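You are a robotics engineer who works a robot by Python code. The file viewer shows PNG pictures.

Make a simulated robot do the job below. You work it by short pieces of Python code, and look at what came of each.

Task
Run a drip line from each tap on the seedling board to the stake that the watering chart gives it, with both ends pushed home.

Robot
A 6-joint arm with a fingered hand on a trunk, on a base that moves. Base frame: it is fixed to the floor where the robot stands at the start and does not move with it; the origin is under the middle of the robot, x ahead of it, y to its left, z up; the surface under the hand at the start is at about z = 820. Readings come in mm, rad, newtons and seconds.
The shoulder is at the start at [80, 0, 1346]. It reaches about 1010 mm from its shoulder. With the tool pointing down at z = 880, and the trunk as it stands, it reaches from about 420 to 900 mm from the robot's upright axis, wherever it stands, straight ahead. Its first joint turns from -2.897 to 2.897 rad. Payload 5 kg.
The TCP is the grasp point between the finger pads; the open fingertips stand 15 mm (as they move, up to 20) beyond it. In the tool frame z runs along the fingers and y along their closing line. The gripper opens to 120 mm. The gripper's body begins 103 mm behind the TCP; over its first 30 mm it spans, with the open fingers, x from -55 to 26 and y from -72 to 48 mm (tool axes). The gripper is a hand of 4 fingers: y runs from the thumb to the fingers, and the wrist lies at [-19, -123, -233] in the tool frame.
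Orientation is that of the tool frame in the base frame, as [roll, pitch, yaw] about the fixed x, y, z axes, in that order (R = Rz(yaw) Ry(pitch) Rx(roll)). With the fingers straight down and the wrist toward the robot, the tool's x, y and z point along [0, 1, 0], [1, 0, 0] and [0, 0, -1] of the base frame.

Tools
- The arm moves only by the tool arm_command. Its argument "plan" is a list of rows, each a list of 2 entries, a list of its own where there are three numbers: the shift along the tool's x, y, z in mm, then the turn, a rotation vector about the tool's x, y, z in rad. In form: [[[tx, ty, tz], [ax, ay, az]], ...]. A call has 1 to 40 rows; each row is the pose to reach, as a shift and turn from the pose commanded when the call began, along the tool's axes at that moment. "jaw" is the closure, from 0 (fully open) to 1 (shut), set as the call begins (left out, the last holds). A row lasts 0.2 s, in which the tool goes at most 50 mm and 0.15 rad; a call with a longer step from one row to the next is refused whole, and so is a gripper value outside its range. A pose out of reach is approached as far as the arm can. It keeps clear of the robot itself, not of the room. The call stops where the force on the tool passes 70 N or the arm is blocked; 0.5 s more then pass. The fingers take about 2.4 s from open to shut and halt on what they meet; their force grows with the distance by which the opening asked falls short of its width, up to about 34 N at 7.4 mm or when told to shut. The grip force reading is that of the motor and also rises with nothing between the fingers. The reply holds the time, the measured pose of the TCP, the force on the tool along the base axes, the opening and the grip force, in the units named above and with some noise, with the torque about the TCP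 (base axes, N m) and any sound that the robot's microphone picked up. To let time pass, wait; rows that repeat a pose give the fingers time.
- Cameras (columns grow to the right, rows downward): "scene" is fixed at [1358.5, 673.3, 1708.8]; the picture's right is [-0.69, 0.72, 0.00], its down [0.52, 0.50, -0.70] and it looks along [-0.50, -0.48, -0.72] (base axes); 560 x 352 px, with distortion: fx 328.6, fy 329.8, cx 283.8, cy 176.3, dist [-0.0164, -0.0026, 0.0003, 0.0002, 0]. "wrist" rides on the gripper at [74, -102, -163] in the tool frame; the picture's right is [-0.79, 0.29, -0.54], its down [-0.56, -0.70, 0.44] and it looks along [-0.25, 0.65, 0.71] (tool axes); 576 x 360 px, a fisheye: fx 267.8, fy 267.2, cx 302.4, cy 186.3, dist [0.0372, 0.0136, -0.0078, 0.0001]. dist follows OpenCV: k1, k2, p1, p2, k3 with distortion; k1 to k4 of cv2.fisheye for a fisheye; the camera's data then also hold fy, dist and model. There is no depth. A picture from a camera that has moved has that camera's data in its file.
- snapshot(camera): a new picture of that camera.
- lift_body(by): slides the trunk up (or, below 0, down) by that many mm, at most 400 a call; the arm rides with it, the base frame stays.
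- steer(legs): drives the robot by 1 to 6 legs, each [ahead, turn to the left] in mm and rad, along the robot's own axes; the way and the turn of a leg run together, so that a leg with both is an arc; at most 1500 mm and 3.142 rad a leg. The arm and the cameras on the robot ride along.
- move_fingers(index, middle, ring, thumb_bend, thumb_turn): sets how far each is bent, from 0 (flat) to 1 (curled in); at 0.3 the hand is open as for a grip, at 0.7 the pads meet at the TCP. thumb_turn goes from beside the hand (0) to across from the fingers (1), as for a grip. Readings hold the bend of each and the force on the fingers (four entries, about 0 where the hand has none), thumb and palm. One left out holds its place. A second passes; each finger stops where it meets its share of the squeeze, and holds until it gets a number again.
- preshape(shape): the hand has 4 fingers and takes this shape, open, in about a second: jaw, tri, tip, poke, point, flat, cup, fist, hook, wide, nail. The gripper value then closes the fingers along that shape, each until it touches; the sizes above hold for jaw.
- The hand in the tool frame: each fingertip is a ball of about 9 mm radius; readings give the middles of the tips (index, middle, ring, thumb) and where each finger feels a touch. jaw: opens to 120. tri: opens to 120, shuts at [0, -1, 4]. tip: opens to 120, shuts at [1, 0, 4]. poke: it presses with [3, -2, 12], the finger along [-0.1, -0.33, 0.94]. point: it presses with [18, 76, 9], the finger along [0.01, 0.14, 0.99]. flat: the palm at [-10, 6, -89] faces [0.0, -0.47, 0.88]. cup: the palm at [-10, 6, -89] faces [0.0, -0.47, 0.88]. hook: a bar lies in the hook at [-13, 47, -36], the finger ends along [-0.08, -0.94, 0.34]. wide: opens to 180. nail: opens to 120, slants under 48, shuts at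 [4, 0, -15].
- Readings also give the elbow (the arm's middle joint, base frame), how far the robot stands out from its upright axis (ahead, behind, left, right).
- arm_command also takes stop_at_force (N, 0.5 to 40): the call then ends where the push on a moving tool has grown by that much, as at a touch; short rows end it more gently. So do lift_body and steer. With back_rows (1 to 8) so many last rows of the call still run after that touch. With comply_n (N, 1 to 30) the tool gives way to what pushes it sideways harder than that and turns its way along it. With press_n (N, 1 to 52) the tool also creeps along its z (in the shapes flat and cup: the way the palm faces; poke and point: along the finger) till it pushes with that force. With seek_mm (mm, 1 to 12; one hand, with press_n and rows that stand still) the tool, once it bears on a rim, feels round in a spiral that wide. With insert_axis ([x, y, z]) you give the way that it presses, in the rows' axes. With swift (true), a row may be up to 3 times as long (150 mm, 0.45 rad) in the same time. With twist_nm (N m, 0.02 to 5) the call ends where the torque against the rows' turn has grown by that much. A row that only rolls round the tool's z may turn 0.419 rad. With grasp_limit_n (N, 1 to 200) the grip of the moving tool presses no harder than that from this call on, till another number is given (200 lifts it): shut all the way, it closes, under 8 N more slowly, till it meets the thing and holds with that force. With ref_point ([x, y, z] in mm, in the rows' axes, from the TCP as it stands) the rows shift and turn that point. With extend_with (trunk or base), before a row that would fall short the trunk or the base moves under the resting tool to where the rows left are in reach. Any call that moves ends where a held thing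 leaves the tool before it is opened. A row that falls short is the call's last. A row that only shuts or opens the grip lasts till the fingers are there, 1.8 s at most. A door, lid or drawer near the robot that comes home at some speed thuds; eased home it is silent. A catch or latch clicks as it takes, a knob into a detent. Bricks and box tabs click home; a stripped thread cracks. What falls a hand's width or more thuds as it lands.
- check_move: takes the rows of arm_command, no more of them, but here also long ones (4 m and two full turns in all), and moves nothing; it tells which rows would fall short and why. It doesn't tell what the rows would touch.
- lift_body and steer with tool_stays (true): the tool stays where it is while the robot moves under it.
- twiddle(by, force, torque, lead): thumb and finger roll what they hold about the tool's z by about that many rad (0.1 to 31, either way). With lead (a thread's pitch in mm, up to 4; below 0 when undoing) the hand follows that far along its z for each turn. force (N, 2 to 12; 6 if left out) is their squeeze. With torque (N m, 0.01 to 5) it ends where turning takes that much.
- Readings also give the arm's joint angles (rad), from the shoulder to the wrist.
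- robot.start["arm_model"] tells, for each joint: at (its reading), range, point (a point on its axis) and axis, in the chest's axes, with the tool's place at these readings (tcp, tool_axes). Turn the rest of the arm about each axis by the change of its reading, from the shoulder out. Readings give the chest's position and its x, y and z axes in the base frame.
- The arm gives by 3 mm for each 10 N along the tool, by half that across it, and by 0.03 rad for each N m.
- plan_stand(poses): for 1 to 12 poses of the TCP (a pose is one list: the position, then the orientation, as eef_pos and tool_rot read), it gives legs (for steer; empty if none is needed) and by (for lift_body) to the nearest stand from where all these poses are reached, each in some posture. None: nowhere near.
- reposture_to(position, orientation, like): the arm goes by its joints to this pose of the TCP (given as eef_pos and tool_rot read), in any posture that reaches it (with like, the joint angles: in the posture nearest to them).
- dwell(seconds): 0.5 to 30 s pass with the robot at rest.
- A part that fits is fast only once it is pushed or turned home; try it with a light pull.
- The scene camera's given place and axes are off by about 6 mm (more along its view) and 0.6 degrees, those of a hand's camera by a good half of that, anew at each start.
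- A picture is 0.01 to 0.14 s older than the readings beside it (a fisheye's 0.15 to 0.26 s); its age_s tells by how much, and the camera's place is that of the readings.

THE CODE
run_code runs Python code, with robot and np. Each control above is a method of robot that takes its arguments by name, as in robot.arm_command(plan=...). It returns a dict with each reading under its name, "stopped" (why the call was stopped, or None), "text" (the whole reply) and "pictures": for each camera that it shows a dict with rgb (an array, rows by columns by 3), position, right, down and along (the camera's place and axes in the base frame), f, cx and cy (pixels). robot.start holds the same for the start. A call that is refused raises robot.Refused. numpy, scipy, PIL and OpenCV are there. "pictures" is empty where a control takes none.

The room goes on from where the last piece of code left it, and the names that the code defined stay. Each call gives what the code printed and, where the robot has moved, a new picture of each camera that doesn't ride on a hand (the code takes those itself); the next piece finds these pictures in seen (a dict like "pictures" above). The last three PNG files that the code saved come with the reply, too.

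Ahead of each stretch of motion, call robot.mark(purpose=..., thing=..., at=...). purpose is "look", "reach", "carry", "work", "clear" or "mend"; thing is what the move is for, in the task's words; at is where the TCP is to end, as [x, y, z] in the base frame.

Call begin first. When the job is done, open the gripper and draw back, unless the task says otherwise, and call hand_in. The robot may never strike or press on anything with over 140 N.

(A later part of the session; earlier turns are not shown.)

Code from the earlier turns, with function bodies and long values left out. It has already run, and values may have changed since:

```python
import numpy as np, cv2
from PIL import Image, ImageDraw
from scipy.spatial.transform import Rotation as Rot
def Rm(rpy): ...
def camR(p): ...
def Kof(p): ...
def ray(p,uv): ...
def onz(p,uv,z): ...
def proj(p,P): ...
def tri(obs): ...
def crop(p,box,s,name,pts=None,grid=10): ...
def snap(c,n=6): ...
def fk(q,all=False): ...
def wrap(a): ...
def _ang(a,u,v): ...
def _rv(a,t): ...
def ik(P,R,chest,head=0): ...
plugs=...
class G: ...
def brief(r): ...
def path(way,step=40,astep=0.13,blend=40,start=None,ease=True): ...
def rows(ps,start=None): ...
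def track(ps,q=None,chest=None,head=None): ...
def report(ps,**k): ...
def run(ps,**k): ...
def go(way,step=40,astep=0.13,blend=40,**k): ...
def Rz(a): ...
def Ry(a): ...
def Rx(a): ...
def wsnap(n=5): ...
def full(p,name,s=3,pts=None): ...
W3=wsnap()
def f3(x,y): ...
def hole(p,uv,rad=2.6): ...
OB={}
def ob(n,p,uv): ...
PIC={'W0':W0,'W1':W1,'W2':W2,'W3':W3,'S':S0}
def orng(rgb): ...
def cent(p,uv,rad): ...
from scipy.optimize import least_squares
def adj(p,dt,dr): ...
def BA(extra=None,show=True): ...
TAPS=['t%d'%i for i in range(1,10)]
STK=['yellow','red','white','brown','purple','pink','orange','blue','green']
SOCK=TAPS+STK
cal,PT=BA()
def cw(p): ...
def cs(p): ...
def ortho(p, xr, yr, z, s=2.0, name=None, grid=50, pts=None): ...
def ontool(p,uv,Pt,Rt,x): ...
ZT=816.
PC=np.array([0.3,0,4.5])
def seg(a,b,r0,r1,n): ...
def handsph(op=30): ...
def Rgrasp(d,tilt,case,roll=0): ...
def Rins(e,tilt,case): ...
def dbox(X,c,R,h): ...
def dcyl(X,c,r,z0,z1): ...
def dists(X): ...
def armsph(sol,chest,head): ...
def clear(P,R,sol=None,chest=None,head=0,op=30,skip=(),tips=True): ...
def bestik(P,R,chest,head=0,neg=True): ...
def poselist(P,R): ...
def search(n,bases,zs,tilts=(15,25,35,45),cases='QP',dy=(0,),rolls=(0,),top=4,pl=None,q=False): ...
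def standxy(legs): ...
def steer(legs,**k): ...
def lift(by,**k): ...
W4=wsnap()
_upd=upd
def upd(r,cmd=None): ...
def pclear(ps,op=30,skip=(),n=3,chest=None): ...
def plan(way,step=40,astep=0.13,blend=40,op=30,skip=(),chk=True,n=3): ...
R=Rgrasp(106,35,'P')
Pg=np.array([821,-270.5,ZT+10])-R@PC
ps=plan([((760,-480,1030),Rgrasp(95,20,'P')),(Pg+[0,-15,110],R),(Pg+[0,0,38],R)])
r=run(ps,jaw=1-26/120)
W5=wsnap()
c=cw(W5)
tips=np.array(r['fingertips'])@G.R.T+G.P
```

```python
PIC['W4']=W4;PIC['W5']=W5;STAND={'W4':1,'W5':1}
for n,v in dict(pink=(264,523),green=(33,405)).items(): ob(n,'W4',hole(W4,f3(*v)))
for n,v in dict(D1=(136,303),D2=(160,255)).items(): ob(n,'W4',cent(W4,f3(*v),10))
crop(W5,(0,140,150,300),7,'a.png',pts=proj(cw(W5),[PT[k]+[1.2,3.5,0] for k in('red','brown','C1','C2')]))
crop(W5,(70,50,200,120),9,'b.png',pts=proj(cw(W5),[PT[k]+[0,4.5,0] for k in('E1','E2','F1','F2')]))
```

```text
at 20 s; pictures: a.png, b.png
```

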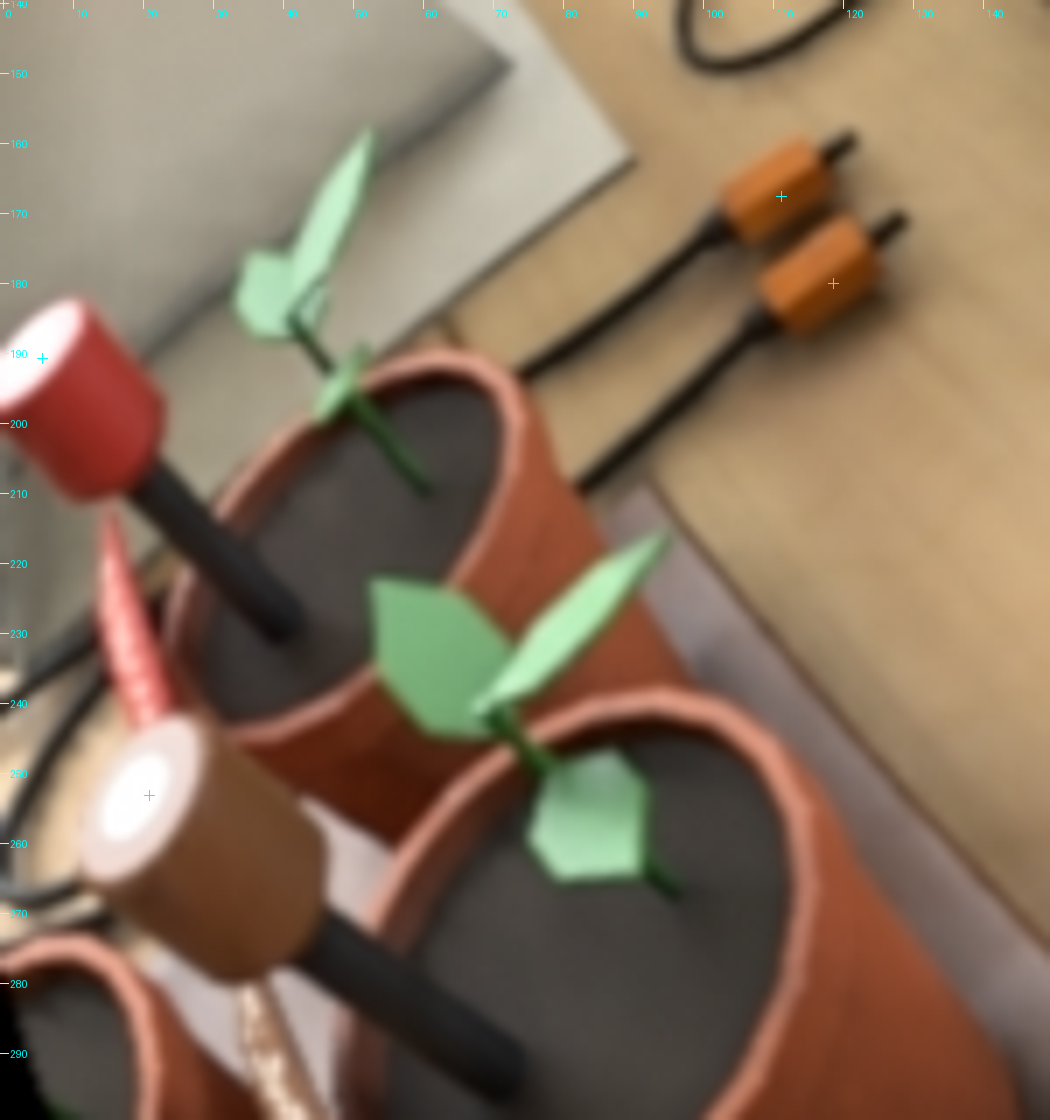

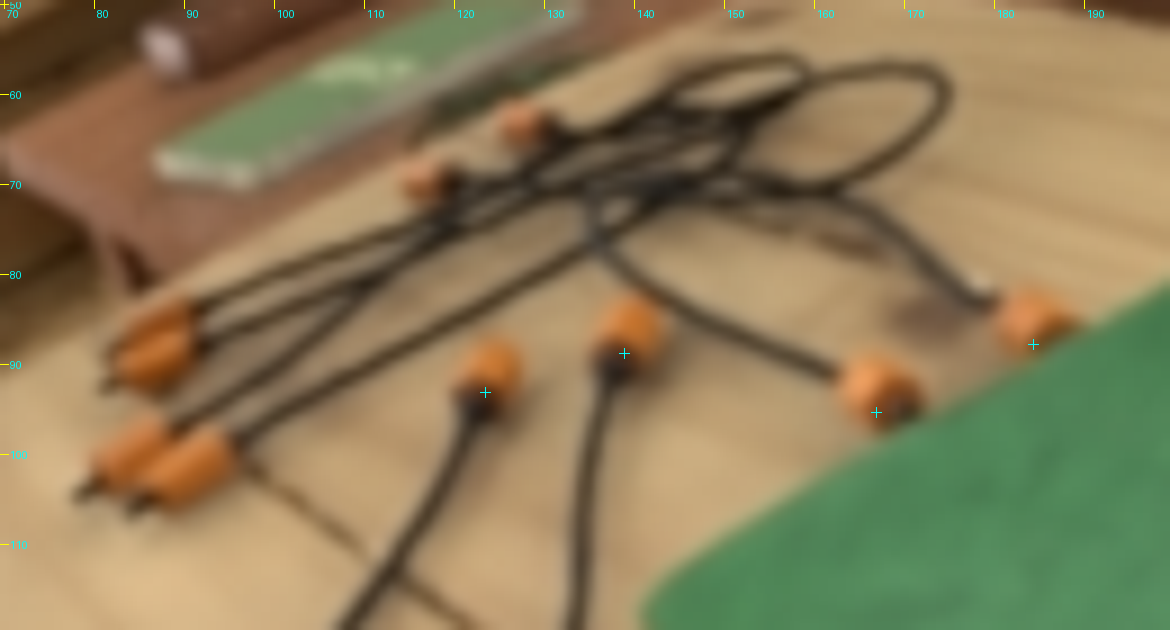

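```python
ob('brown','W5',(19.3,253.0));ob('red','W5',(4.0,189.7));ob('C2','W5',(110.3,166.7));ob('C1','W5',(116.7,178.8))
ob('E2','W5',(124,90.8));ob('E1','W5',(139.3,86.6));ob('F2','W5',(166.8,92.9));ob('F1','W5',(184.3,85.2))
for k in('B1',): OB.pop(k,None)
def stT(p,s):
    # picture given in a drifted frame -> frame of stand 0
    q=dict(p);R=_rv(np.array([0,0,1.]),s[2]/1e3);o=np.array([600,-265,0.])
    q['position']=R@(np.array(p['position'])-o)+o+[s[0],s[1],0]
    for k in('right','down','along'): q[k]=R@p[k]
    return q
def BA(extra=None,show=True):
    names=[n for n in OB if len(OB[n])>1 or n in SOCK];wn=[k for k in PIC if k!='S'];ns=max(STAND.values());n0=15+6*len(wn);n1=n0+3*ns
    X0=[]
    for n in names:
        o=OB[n]
        X0.append(PT[n] if n in PT else tri([(PIC[k],v) for k,v in o.items()])[0])
    def unp(x):
        c={'S':adj(PIC['S'],x[:3],x[3:6]/1e3)}
        for i,k in enumerate(wn):
            e=x[15+6*i:21+6*i];c[k]=adj(PIC[k],x[6:9]+e[:3],(x[9:12]+e[3:])/1e3)
            s=STAND.get(k,0)
            if s: c[k]=stT(c[k],x[n0+3*s-3:n0+3*s])
        return c,x[n1:].reshape(-1,3)
    byp={k:[(i,OB[n][k],0.25 if n in SOCK else 0.5) for i,n in enumerate(names) if k in OB[n]] for k in PIC}
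    byp={k:(np.array([a[0] for a in v]),np.array([a[1] for a in v]),np.array([a[2] for a in v])[:,None]) for k,v in byp.items() if v}
    it=[names.index(n) for n in TAPS];isk=[names.index(n) for n in STK];ip=[i for i,n in enumerate(names) if n in plugs]
    def res(x):
        c,X=unp(x);r=[x[:3]/6,x[3:6]/8,x[6:9]/3,x[9:12]/5,x[15:n0]/np.tile([.4,.4,.4,1,1,1],len(wn)),x[n0:n1]/20]
        for k,(i,v,s) in byp.items(): r.append(((proj(c[k],X[i])-v)/s).ravel())
        r+=[(X[it,2]-x[12])/.1,(X[isk,2]-x[13])/.1,(X[ip,2]-x[14])/.5,np.diff(X[it,:2],2,axis=0).ravel()/.1]
        if extra: r.append(extra(x,c,dict(zip(names,X))))
        return np.concatenate(r)
    x0=np.r_[np.zeros(12),880,945,828,np.zeros(n1-15),np.ravel(X0)]
    s=least_squares(res,x0,loss='soft_l1',f_scale=1.5);c,X=unp(s.x)
    cov=np.linalg.inv(s.jac.T@s.jac);sd=np.sqrt(np.diag(cov))
    print('scene',s.x[:6],'wrist',s.x[6:12],sd[6:12],'z',s.x[12:15],sd[12:15],'stands',s.x[n0:n1],sd[n0:n1])
    if show:
        for n,P in zip(names,X): print(n,P,{k:(proj(c[k],P)-v).round(1).tolist() for k,v in OB[n].items()})
    G.st=s.x[n0:n1].reshape(-1,3)
    return s.x,dict(zip(names,X))
cal,PT0=BA()
```

```text
scene [-2.02 -6.48 -0.44  5.31 10.27 14.18] wrist [ 1.63  5.71  2.88  0.71 -0.23  6.39] [1.41 2.73 1.56 2.56 2.1  1.72] z [877.86 940.47 824.35] [1.98 1.97 2.12] stands [-1.82 -3.05 -0.08] [0.78 0.87 2.15]
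yellow [ 588.89 -126.37  940.48] {'W1': [-0.0, -0.2], 'W2': [-0.0, 0.2], 'S': [-0.1, -0.0]}
purple [ 588.51 -220.75  940.47] {'W2': [0.1, 0.0], 'S': [0.2, 0.2]}
orange [ 673.01 -268.44  940.46] {'W3': [0.0, -0.1], 'S': [0.1, -0.3]}
red [674.   -79.6  940.48] {'W2': [-0.0, -0.0], 'S': [0.1, 0.0], 'W5': [0.1, 0.0]}
brown [ 673.37 -174.06  940.45] {'W2': [0.1, 0.0], 'W3': [-0.0, -0.0], 'S': [-0.2, 0.0], 'W5': [-0.1, -0.0]}
blue [ 587.1  -409.9   940.48] {'W2': [-0.1, -0.0], 'W3': [0.0, 0.0], 'S': [0.0, 0.0]}
t1 [520.62 -88.59 877.86] {'W2': [-0.1, -0.0]}
t2 [ 520.26 -133.32  877.86] {'W2': [0.0, 0.0]}
t3 [ 519.9  -178.07  877.86] {'W2': [0.1, 0.1]}
t4 [ 519.55 -222.84  877.86] {'W2': [0.0, 0.0]}
t5 [ 519.22 -267.63  877.85] {'W2': [0.0, -0.0], 'W3': [-0.1, -0.1]}
t6 [ 518.91 -312.43  877.87] {'W2': [-0.1, -0.1], 'W3': [0.1, -0.0]}
green [ 672.44 -362.99  940.47] {'W3': [0.0, -0.0], 'S': [-0.1, 0.1], 'W4': [-0.0, 0.0]}
pink [ 671.79 -457.87  940.48] {'W3': [0.0, 0.1], 'S': [-0.1, 0.2], 'W4': [-0.0, -0.1]}
white [ 587.75 -315.14  940.47] {'W3': [-0.0, -0.0]}
t7 [ 518.62 -357.22  877.86] {'W3': [0.1, 0.1]}
t8 [ 518.31 -402.03  877.86] {'W3': [-0.1, 0.1]}
t9 [ 518.   -446.84  877.86] {'W3': [-0.0, -0.1]}
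A1 [468.82 552.63 824.36] {'S': [0.3, 0.1], 'W0': [0.1, 0.0]}
A2 [508.07 546.49 824.39] {'S': [0.2, 0.3], 'W0': [0.1, 0.1]}
C1 [778.51  -8.1  824.5 ] {'S': [-0.6, -0.6], 'W1': [-0.7, 0.0], 'W5': [0.1, 0.1]}
C2 [785.47  30.06 824.17] {'S': [-0.8, -0.6], 'W1': [-0.2, 0.3], 'W2': [-0.0, -0.2], 'W5': [-0.1, -0.2]}
D1 [ 818.54 -278.22  824.24] {'S': [0.3, -0.6], 'W3': [-0.2, -0.1], 'W4': [0.3, -0.1]}
D2 [ 856.09 -265.4   824.18] {'S': [0.4, -0.3], 'W2': [0.4, -0.2], 'W3': [-0.3, -0.2], 'W4': [0.2, 0.2]}
E1 [964.43 251.95 824.62] {'S': [-0.2, 0.4], 'W2': [-0.1, 0.4], 'W5': [-0.1, 0.2]}
E2 [935.08 278.99 824.48] {'S': [-0.2, 0.3], 'W2': [0.1, -0.0], 'W5': [-0.2, 0.3]}
F1 [1010.49  130.32  824.24] {'S': [0.6, -0.2], 'W2': [0.4, -1.3], 'W5': [0.3, 0.4]}
F2 [971.4  139.43 824.35] {'S': [0.4, -0.2], 'W2': [0.1, -0.6], 'W5': [0.3, 0.4]}
chTL [ 751.08  518.62 1080.15] {'W0': [-0.1, -0.0], 'S': [-0.1, -0.1]}
at 20 s; pictures: none, as the robot has not moved
```

```python
def tocur(P,s):
    R=_rv(np.array([0,0,1.]),s[2]/1e3);o=np.array([600,-265,0.]);return R.T@(np.array(P)-o-[s[0],s[1],0])+o
PT={k:tocur(v,G.st[-1]) for k,v in PT0.items()}
SL,SR,BL,BR=22.,8.,10.,2.5
def plugframe(d,up=(0,0,1.),roll=0):
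    d=np.array(d,float);d/=np.linalg.norm(d);s=np.cross(up,d);s/=np.linalg.norm(s);u=np.cross(d,s)
    return np.array([d,s,u]).T@_rv(np.array([1.,0,0]),roll)
def hd(a): return np.array([np.cos(np.radians(a)),np.sin(np.radians(a)),0])
def plugwire(C,F):
    a=np.radians(np.arange(6)*60);h=np.c_[np.zeros(6),SR*np.cos(a),SR*np.sin(a)];L=[]
    for i in range(6):
        j=(i+1)%6
        for s in(-1,1): L.append([h[i]+[s*SL/2,0,0],h[j]+[s*SL/2,0,0]])
        L.append([h[i]+[SL/2,0,0],h[i]-[SL/2,0,0]])
    L.append([[SL/2,0,0],[SL/2+BL,0,0]]);L.append([[-SL/2,0,0],[-SL/2-9,0,0]])
    return np.array(L,float)@F.T+C
def overlay(c,box,s,name,wires=(),pts=None):
    im=crop(c,box,s,None,pts);d=ImageDraw.Draw(im)
    for W in wires:
        for a,b in proj(c,W.reshape(-1,3)).reshape(-1,2,2):
            d.line([(a[0]-int(box[0])+.5)*s,(a[1]-int(box[1])+.5)*s,(b[0]-int(box[0])+.5)*s,(b[1]-int(box[1])+.5)*s],fill=(0,0,255))
    if name: im.save(name)
    return im
c=cw(W5)
overlay(c,(260,200,350,290),10,'a.png',[plugwire(PT['D1'],plugframe(hd(106))),plugwire(PT['D2'],plugframe(hd(105)))],proj(c,tips[[0,3]]))
overlay(c,(90,150,140,200),14,'b.png',[plugwire(PT['C1'],plugframe(hd(0))),plugwire(PT['C2'],plugframe(hd(-3)))])
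print(PT['D1'],PT['D2'])
```

```text
[ 820.36 -275.15  824.24] [ 857.91 -262.33  824.18]
at 20 s; pictures: a.png, b.png
```

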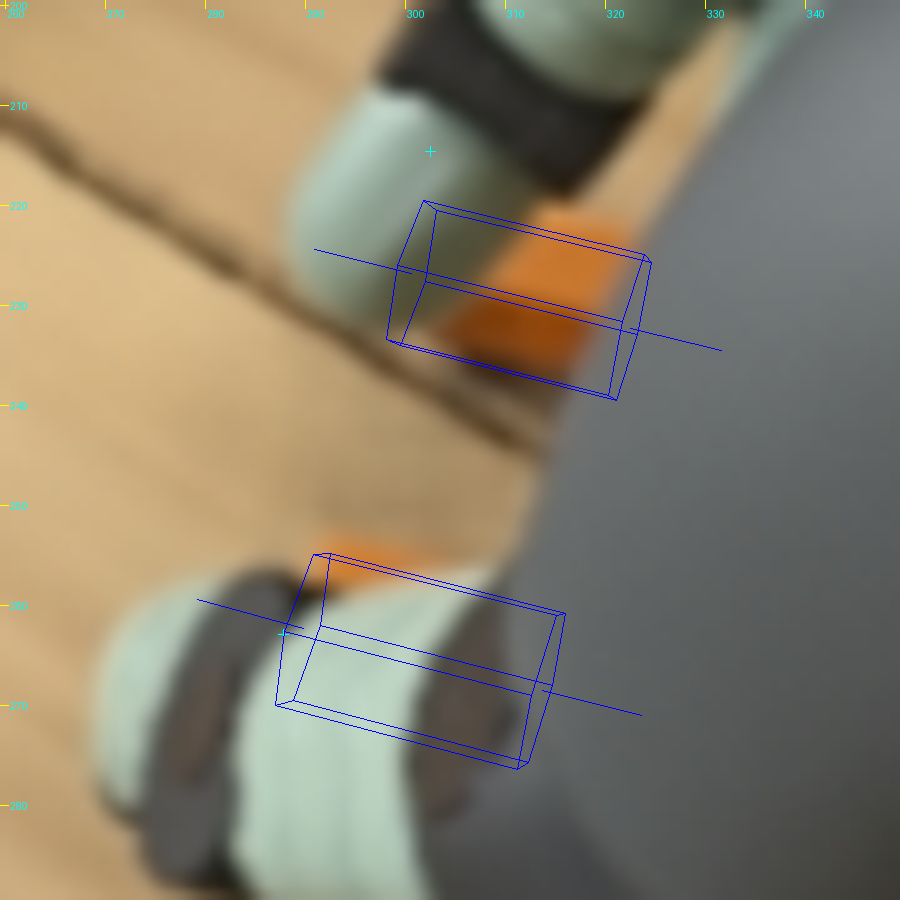

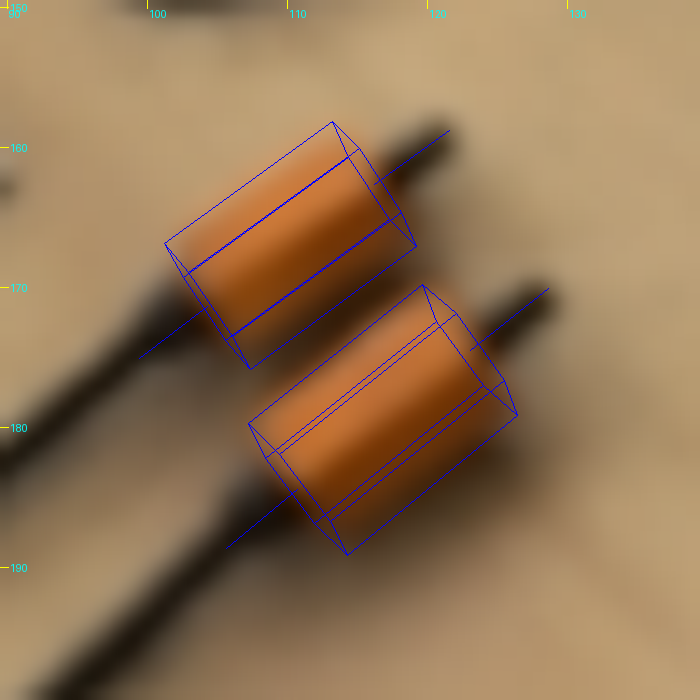

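```python
R=Rgrasp(106,35,'P');Pg=np.array([823.5,-275,821.])-R@PC
ps=path([(Pg+[0,0,22],R),(Pg,R)],step=8,blend=4,ease=False)
r=run(ps,stop_at_force=2.5);print(r['text'][-300:])
W6=wsnap();c=cw(W6);tips=np.array(r['fingertips'])@G.R.T+G.P;print(tips)
overlay(c,(250,190,350,300),9,'a.png',[plugwire(PT['D1']+[2.5,0,0],plugframe(hd(106)))],proj(c,tips[[0,3]]))
```

```text
t 21.3 stop None P [823.1, -276.3, 839.9] F [0.5, 0.1, -0.4] T [0.02, -0.02, -0.02] w 23.3 gf 0.1 ff [0.1, 0.0, 0.1, 0.1, 0.0, 0.1] q [0.463, 1.038, 0.0, 0.187, 0.92, -1.204, -0.857]
    ['out of reach, approached as far as the arm can: row 5 (row 5: the arm is stretched; short by 8.0 mm and 0.0 rad)', "joints allow a turn about the tool's z of: [0.0, 0.0]"]
 a turn about the tool's z of: [0.0, 0.0]
trunk travel left (down, up): [-625.0, 215.0]
robot x, y, heading: [59.0, -163.9, 0.01]
stands out: [836.0, 296.0, 338.0, 368.0]
chest position: [56.2, -164.2, 1344.7]
chest axes: [[0.9999, 0.0162, -0.0001], [-0.0162, 0.9999, 0.0001], [0.0001, -0.0001, 1.0]]
[[ 843.13 -266.74  836.68]
 [ 831.28 -317.35  878.07]
 [ 833.23 -340.22  874.12]
 [ 800.64 -281.44  836.8 ]]
at 21 s; pictures: scene, a.png
```

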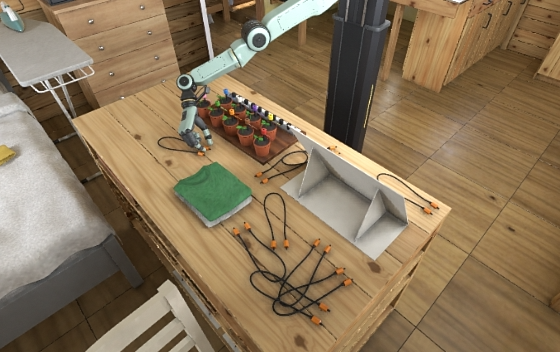

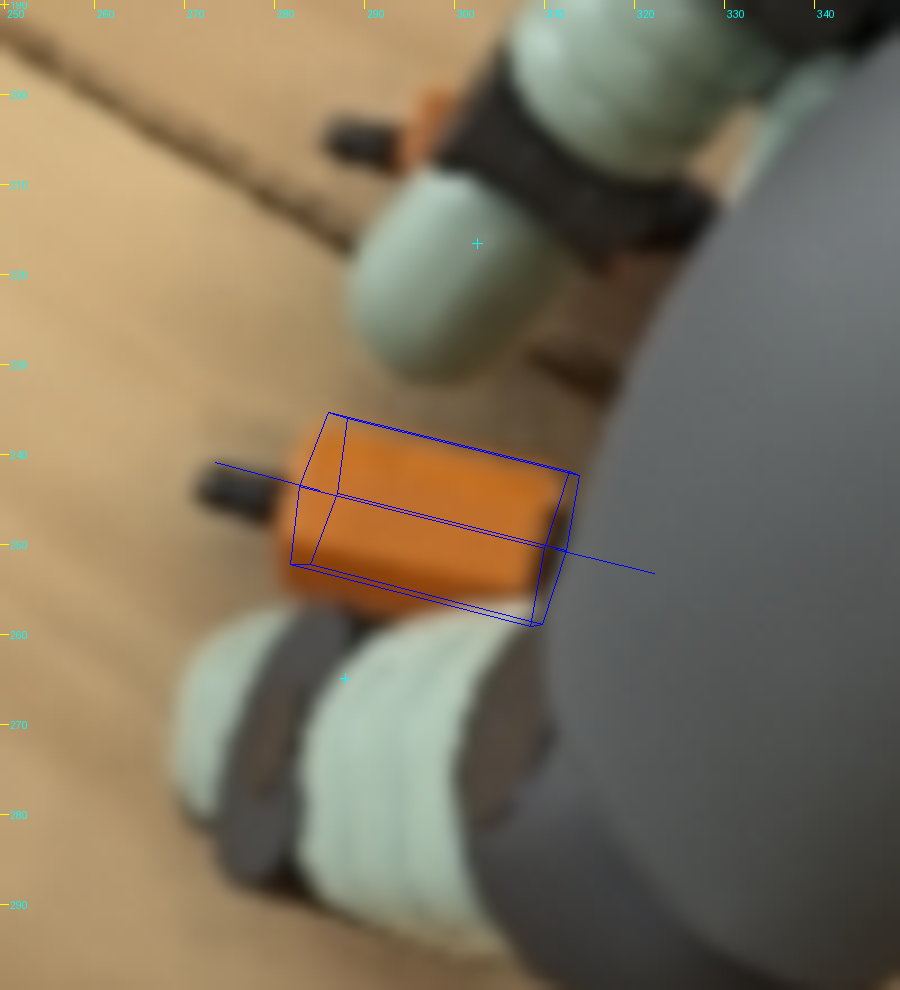

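```python
r=lift(-15,stop_at_force=2.5)
W7=wsnap();c=cw(W7);tips=np.array(r['fingertips'])@G.R.T+G.P;print(tips)
overlay(c,(250,190,350,300),9,'a.png',[plugwire(PT['D1']+[2.5,0,0],plugframe(hd(106)))],proj(c,tips[[0,3]]))
```

```text
t 22.5 stop the force on the tool changed by as much as was asked; the commanded pose is now the measured one P [823.7, -278.1, 835.3] F [-1.1, 0.7, 1.7] T [0.01, 0.04, -0.01] w 23.9 gf 0.0 ff [0.1, 0.1, 0.0, 0.1, 1.3, 0.0] q [0.463, 1.031, 0.0, 0.204, 0.913, -1.211, -0.846]
    ['touch: [-, -, -, [-6.3, -25.9, 14.6]]', 'stopped: the force on the tool changed by as much as was asked; the commanded pose is now the measured one']
[56.6, -165.3, 1338.8]
[[ 843.74 -268.59  832.02]
 [ 831.87 -319.1   873.52]
 [ 833.77 -341.99  869.61]
 [ 799.48 -281.13  832.41]]
at 23 s; pictures: scene, a.png
```

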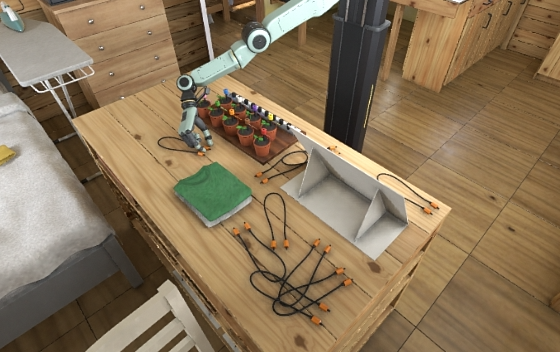

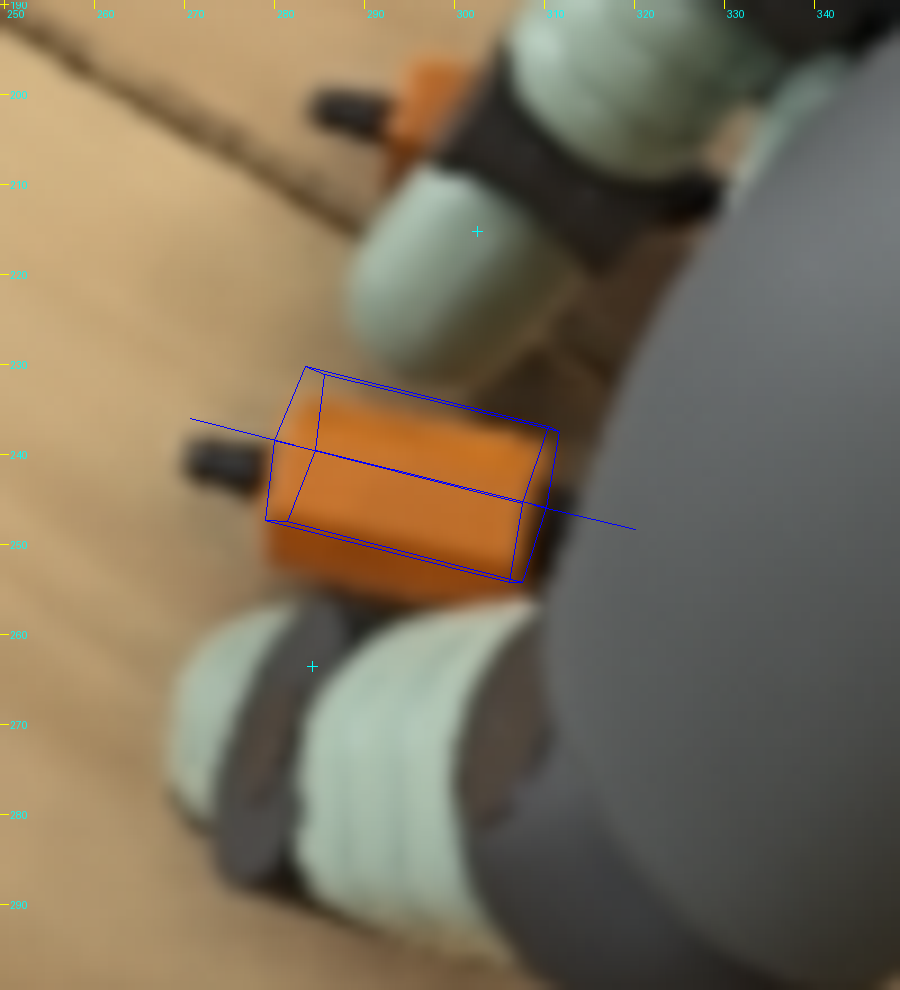

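```python
ZT=819.7
print(G.r['fingertips'])
P=G.P-hd(106)*2+[0,0,0.3];R=G.R
r=run([(P,R)]*3,jaw=1.0,grasp_limit_n=20);print(r['fingertips'],r['bend'])
W8=wsnap();a=overlay(cw(W8),(250,190,350,300),8,'a.png')
robot.mark(purpose='carry',thing='drip line D, first end',at=(P+[0,0,60]).round().tolist())
r=run(path([(P+[-3,0,60],R)],step=15));print(r['fingertips'])
W9=wsnap();a=overlay(cw(W9),(250,190,350,300),8,'b.png')
```

```text
[[1.1, 21.9, 4.7], [-12.2, -3.6, -55.2], [-32.9, -8.1, -64.9], [1.4, -24.1, 4.6]]
t 23.6 stop None P [823.1, -278.9, 837.8] F [0.0, 0.0, 1.7] T [0.01, 0.04, -0.01] w 7.2 gf 4.6 ff [3.8, 0.0, 0.0, 0.0, 3.7, 0.1] q [0.464, 1.004, 0.0, 0.269, 0.904, -1.234, -0.82]
    ['mean force: [0.15, 0.26, 0.8]', 'touch: [[0.4, 3.8, 7.6], -, -, [-1.1, -7.8, 7.6]]', "joints allow a turn about the tool's z of: [1.571, 0.0]"]
[[2.6, 10.2, 5.1], [-12.2, -3.6, -55.2], [-33.0, -7.2, -65.9], [0.6, -15.1, 3.1]] [0.68, 0.93, 0.95, 0.66, 1.0]
t 24.9 stop stopped in row 4: the held thing left the tool; the commanded pose is now the measured one P [823.2, -280.6, 854.5] F [0.9, 0.0, 0.2] T [0.01, -0.01, 0.01] w 0.0 gf 16.3 ff [0.1, 0.0, 0.0, 0.1, 0.1, 0.1] q [0.464, 0.922, 0.0, 0.496, 0.871, -1.328, -0.702]
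    ["joints allow a turn about the tool's z of: [1.745, 0.0]", 'stopped in row 4: the held thing left the tool; the commanded pose is now the measured one']
[[3.3, 6.6, 5.9], [-11.3, -4.0, -54.6], [-33.0, -7.2, -65.9], [0.2, -9.7, 4.3]]
at 25 s; pictures: scene, a.png, b.png
```

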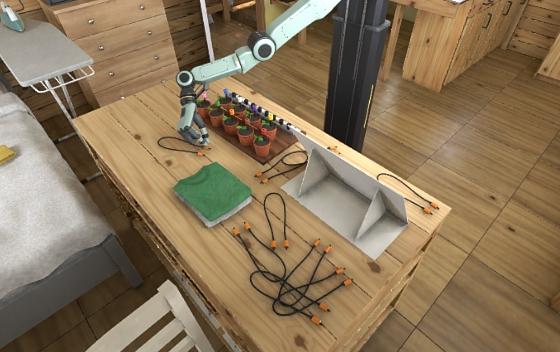

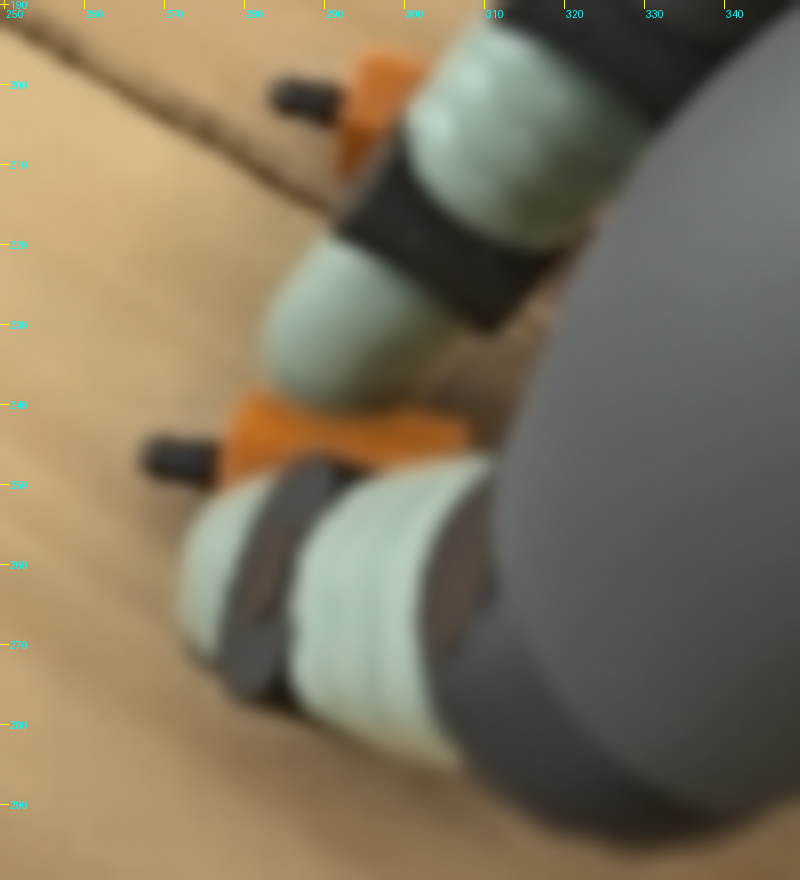

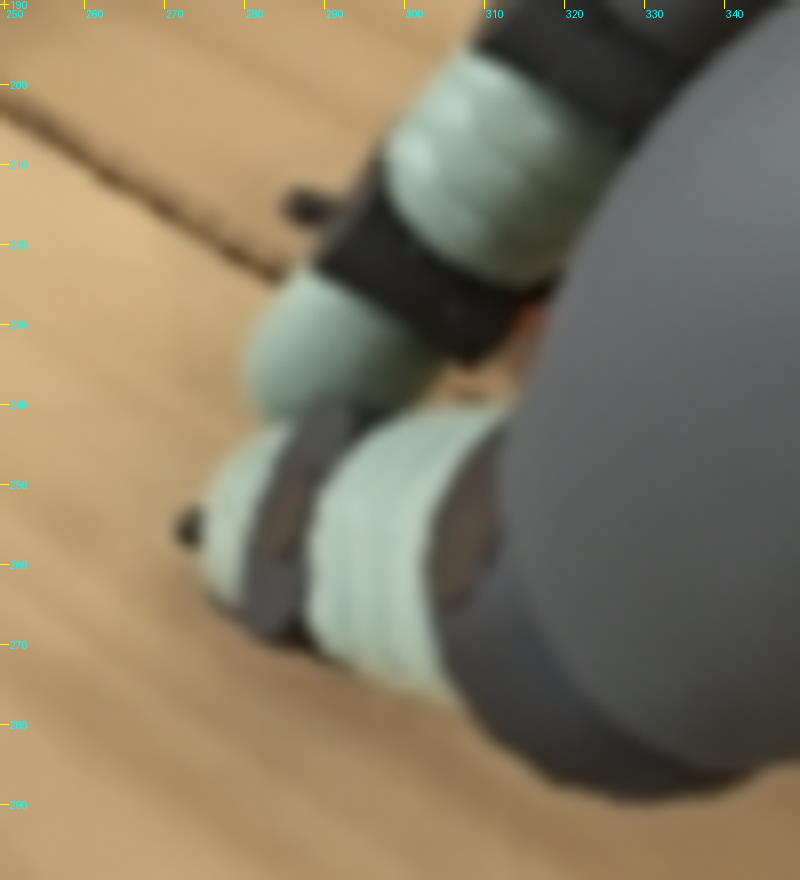

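```python
robot.mark(purpose='mend',thing='drip line D, first end',at=[823,-278,833])
r=lift(-35,tool_stays=True)
r=run([(G.P+[0,0,-8],G.R)]*2,jaw=1-27/120);print(r['fingertips'],G.P-G.cP)
W10=wsnap();c=cw(W10);tips=np.array(r['fingertips'])@G.R.T+G.P
overlay(c,(250,190,350,300),9,'a.png',[plugwire([822.5,-275,827],plugframe(hd(106)))],proj(c,tips[[0,3]]))
```

```text
t 26.2 stop None P [822.8, -276.2, 854.5] F [0.8, -1.0, 0.1] T [0.0, 0.0, 0.0] w 0.0 gf 20.8 ff [0.0, 0.1, 0.1, 0.0, 0.0, 0.0] q [0.464, 0.876, 0.0, 0.691, 0.848, -1.424, -0.586]
[56.0, -164.3, 1305.9]
t 27.1 stop None P [824.1, -277.9, 846.7] F [-0.1, -0.2, 0.2] T [0.02, -0.04, -0.01] w 25.2 gf 0.1 ff [0.0, 0.0, 0.1, 0.0, 0.1, 0.0] q [0.464, 0.885, 0.0, 0.649, 0.852, -1.401, -0.611]
    ["joints allow a turn about the tool's z of: [1.745, 0.0]"]
[[0.9, 22.4, 4.8], [-10.8, -4.4, -54.7], [-33.4, -8.2, -64.1], [0.1, -24.2, 2.9]] [ 1.3 -1.7  0.2]
at 27 s; pictures: scene, a.png
```

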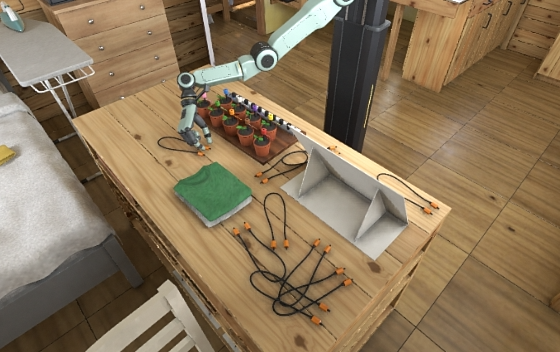

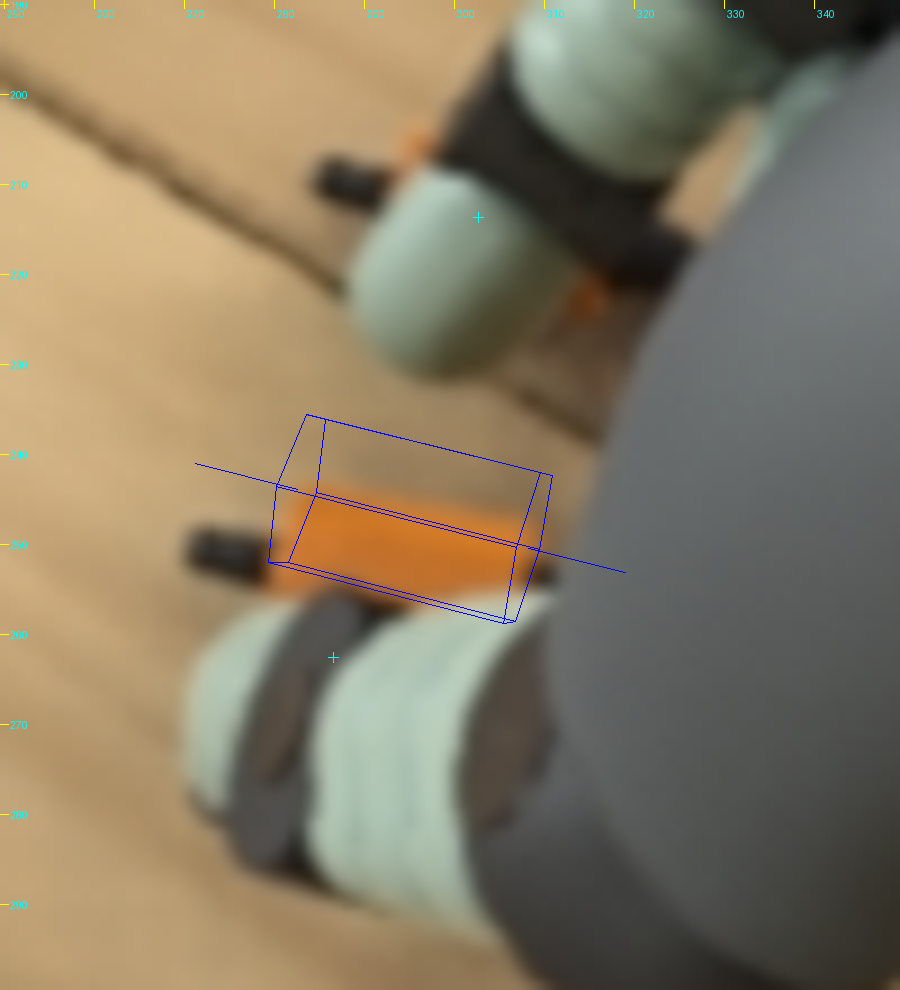

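```python
R=G.cR;P=np.array([G.cP[0],G.cP[1],835.5])-hd(106)*1.5
dn=(R.T@[0,0,-1.]).round(4).tolist()
r=run([(P+[0,0,4],R),(P,R),(P,R)],press_n=4,insert_axis=dn);print(r['fingertips'])
r=run([(G.cP,G.cR)]*4,press_n=4,insert_axis=dn,jaw=1.0,grasp_limit_n=10);print(r['fingertips'],r['bend'])
W11=wsnap();a=overlay(cw(W11),(250,190,350,300),8,'a.png')
```

```text
t 28.0 stop None P [824.9, -281.3, 835.8] F [0.4, 0.4, 5.8] T [-0.02, 0.09, 0.03] w 28.0 gf 0.1 ff [1.4, 0.0, 0.0, 0.0, 4.4, 0.1] q [0.468, 0.916, 0.0, 0.548, 0.864, -1.36, -0.667]
    ['touch: [[-5.6, 22.5, 14.5], -, -, [-5.8, -24.0, 13.8]]', "joints allow a turn about the tool's z of: [1.745, 0.0]"]
[[0.9, 22.4, 4.8], [-10.8, -4.4, -54.7], [-33.4, -8.2, -64.1], [1.7, -22.3, 2.5]]
t 29.3 stop None P [825.2, -280.8, 836.1] F [-1.0, -0.4, 4.2] T [0.02, 0.1, -0.01] w 8.0 gf 5.2 ff [2.6, 0.0, 0.0, 0.1, 4.5, 0.1] q [0.466, 0.913, 0.0, 0.559, 0.86, -1.363, -0.66]
    ['mean force: [-1.29, -1.15, 4.3]', 'touch: [[0.3, 4.2, 6.5], -, -, [-2.0, -12.8, 10.2]]', "joints allow a turn about the tool's z of: [1.745, 0.0]"]
[[3.5, 10.2, 5.1], [-12.1, -3.7, -55.6], [-33.0, -8.2, -66.7], [2.1, -16.0, 3.1]] [0.68, 0.93, 0.95, 0.66, 1.0]
at 29 s; pictures: scene, a.png
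```

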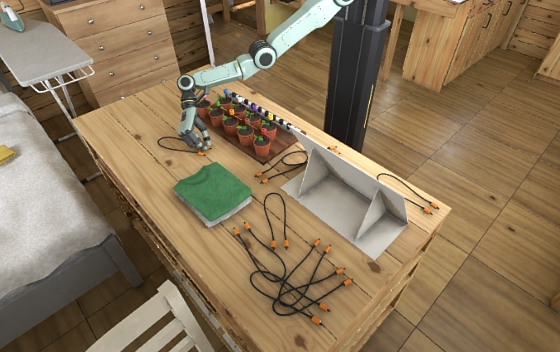

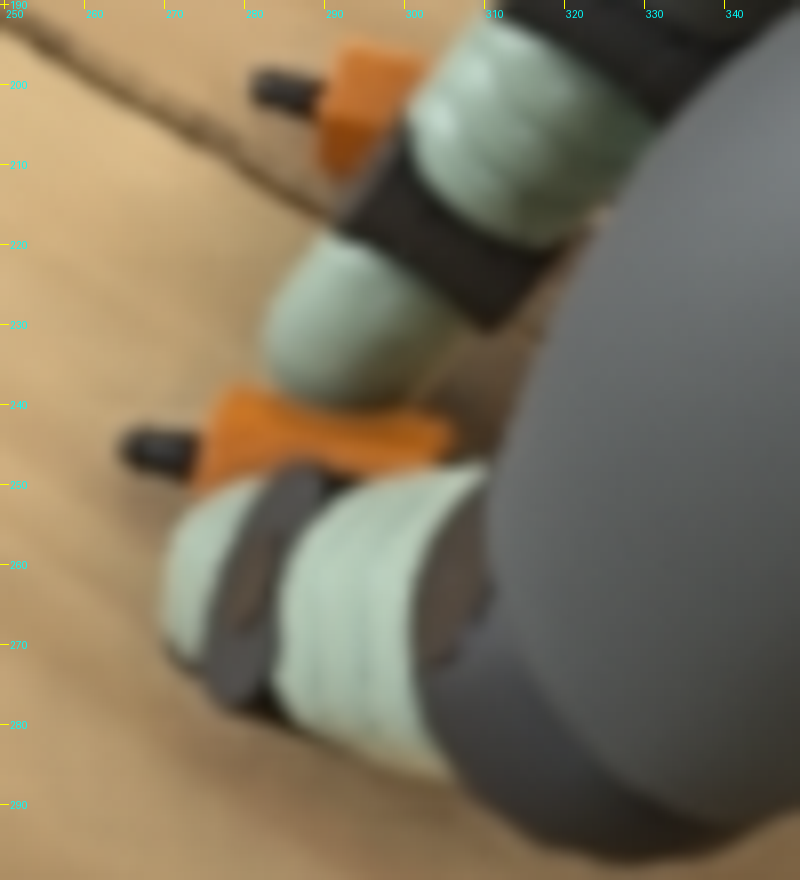

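```python
P=G.cP.copy();R=G.cR
r=run([(P+[0,0,z],R) for z in(-1,2,6,14,22,30)]);print(r['fingertips'],r['bend'])
W12=wsnap();a=overlay(cw(W12),(250,190,350,300),8,'a.png')
```

```text
t 31.6 stop stopped in row 6: the held thing left the tool; the commanded pose is now the measured one P [823.6, -279.9, 854.6] F [0.0, -0.7, -0.2] T [0.0, 0.0, 0.01] w 0.0 gf 3.2 ff [0.0, 0.0, 0.0, 0.0, 0.1, 0.1] q [0.466, 0.885, 0.0, 0.67, 0.85, -1.419, -0.595]
    ["joints allow a turn about the tool's z of: [1.745, -0.175]", 'stopped in row 6: the held thing left the tool; the commanded pose is now the measured one']
[[3.9, 6.4, 4.3], [-11.3, -4.0, -54.9], [-32.2, -8.2, -64.8], [0.2, -8.9, 2.9]] [0.7, 0.93, 0.95, 0.7, 1.0]
at 32 s; pictures: scene, a.png
```

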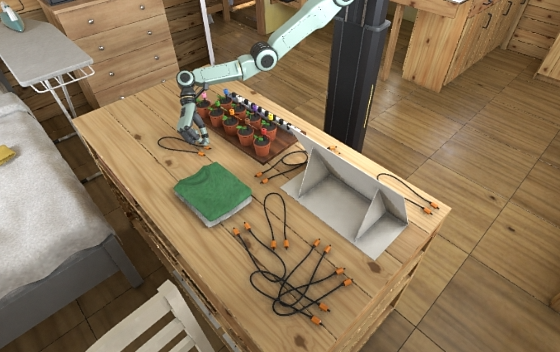

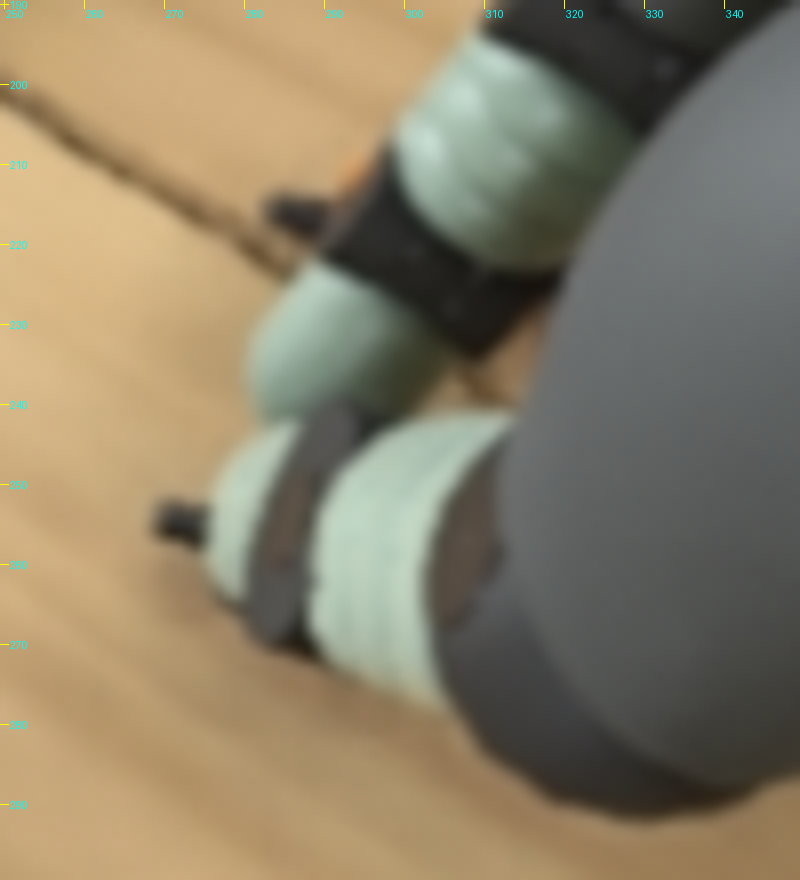

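```python
robot.mark(purpose='mend',thing='drip line D, first end',at=[823,-278,825])
r=upd(robot.preshape(shape='nail'));print(r['fingertips'],r['bend'],r['grip_width'])
r=run([(G.cP,G.cR)],jaw=1-26/120);print(r['fingertips'],r['bend'])
W13=wsnap();c=cw(W13);tips=np.array(r['fingertips'])@G.R.T+G.P
overlay(c,(240,160,380,310),7,'a.png',[],proj(c,tips[[0,3]]))
S3=snap('scene',8);crop(S3,(165,85,235,165),12,'b.png')
```

```text
[[-0.5, 64.1, 4.3], [-11.3, -4.0, -54.9], [-32.2, -8.2, -64.8], [-0.6, -66.9, 3.4]] [0.32, 0.93, 0.95, 0.33, 0.97] 111.4
t 35.0 stop None P [823.6, -279.8, 854.8] F [-0.2, -0.1, -0.2] T [-0.02, 0.04, -0.01] w 27.6 gf 0.1 ff [0.1, 0.1, 0.0, 0.1, 0.0, 0.0] q [0.466, 0.885, 0.0, 0.67, 0.85, -1.419, -0.597]
    ['mean force: [-0.1, 0.13, 0.11]', "joints allow a turn about the tool's z of: [1.745, -0.175]"]
[[3.2, 22.2, -14.6], [-11.3, -4.0, -54.9], [-32.2, -8.2, -64.8], [3.2, -24.2, -15.3]] [0.72, 0.93, 0.95, 0.48, 1.0]
at 35 s; pictures: scene, a.png, b.png
```

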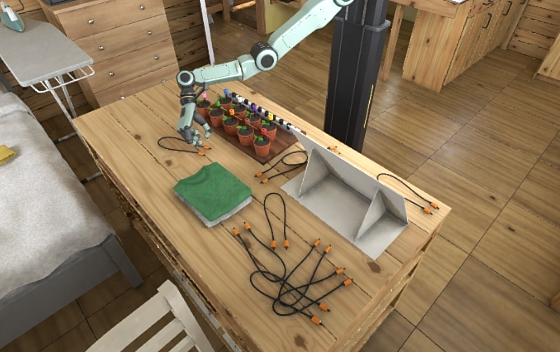

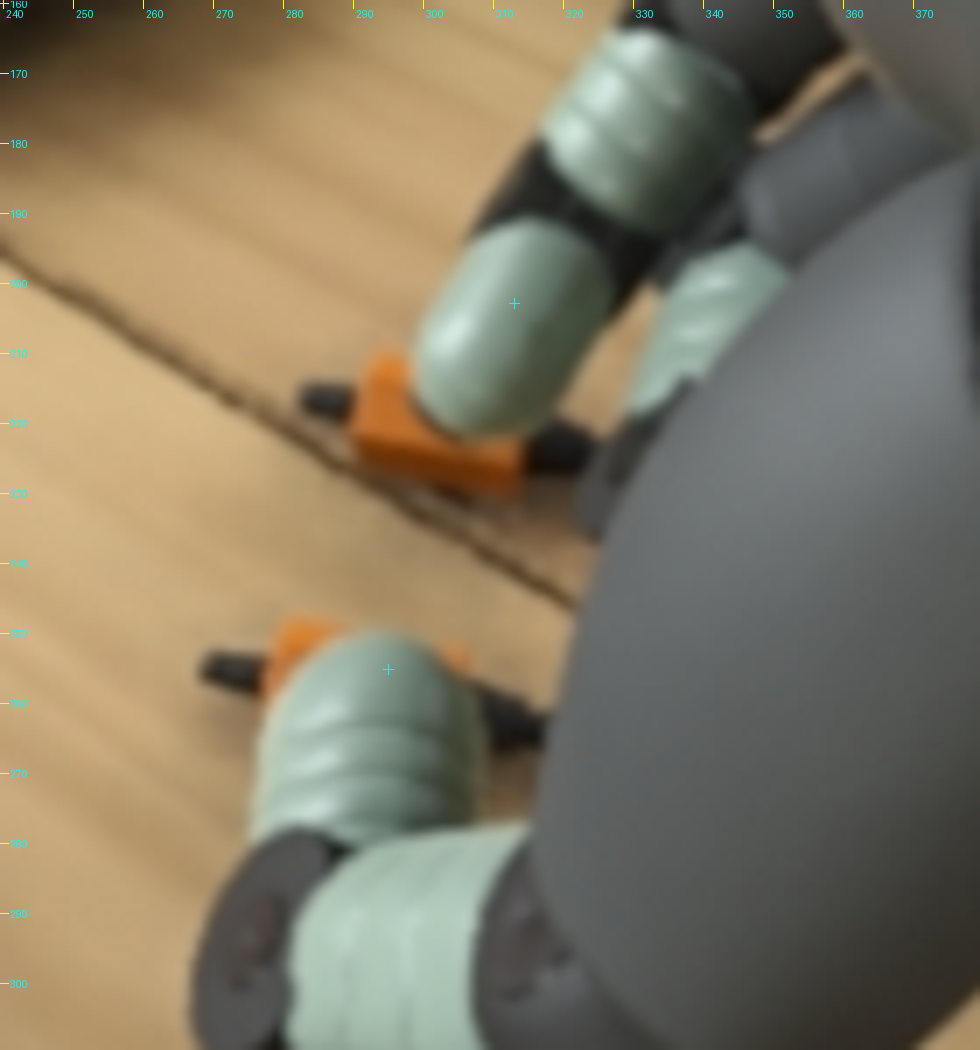

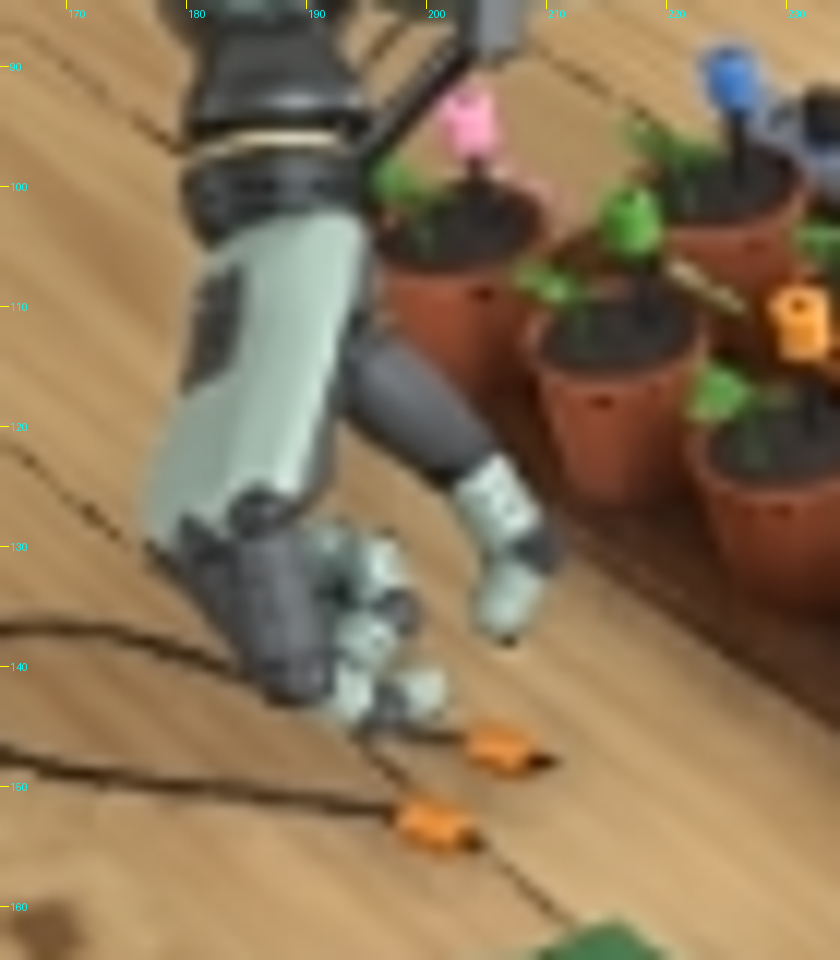

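```python
ZT=820.5;ZP=827.2
def extra(x,c,X):
    q=adj(W8,x[6:9],x[9:12]/1e3);P=onz(q,(272,247),ZP);y=(W8['R'].T@(P-W8['P']))[1]
    q=adj(W11,x[6:9],x[9:12]/1e3);P=onz(q,(269,246),ZP);y2=(W11['R'].T@(P-W11['P']))[1]
    return np.array([(x[14]-ZP)/.3,(y+2)/.7,(y2+2.3)/.7])
cal,PT0=BA(extra,show=False)
PT={k:tocur(v,G.st[-1]) for k,v in PT0.items()}
print(extra(cal,None,None),PT['D1'],PT['D2'],PT['t7'],PT['orange'])
c=cw(W13)
for uv in[(268,254.5),(277.5,256.3),(307,261.5),(282.5,216.3),(290,217.5),(315,223.5)]: print(onz(c,uv,ZP))
overlay(c,(250,190,350,300),9,'a.png',[plugwire(PT['D1'],plugframe(hd(106))),plugwire(PT['D2'],plugframe(hd(105)))],proj(c,tips[[0,3]]))
```

```text
scene [-2.95 -3.05 -7.8   6.13  7.88 13.77] wrist [ 4.41 -1.54  5.45  0.85 -2.52  6.11] [1.23 0.88 1.14 2.37 2.   1.72] z [880.77 943.73 827.26] [1.1  0.72 0.3 ] stands [-1.48 -3.1  -0.87] [0.8  0.79 2.14]
[ 0.2   0.3  -2.46] [ 827.7  -273.95  827.15] [ 865.3  -261.    827.08] [ 527.27 -353.93  880.77] [ 681.91 -264.66  943.72]
[ 816.86 -256.3   827.2 ]
[ 819.88 -264.05  827.2 ]
[ 829.03 -287.46  827.2 ]
[ 856.61 -243.27  827.2 ]
[ 859.2  -249.97  827.2 ]
[ 865.65 -273.08  827.2 ]
at 35 s; pictures: a.png
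```

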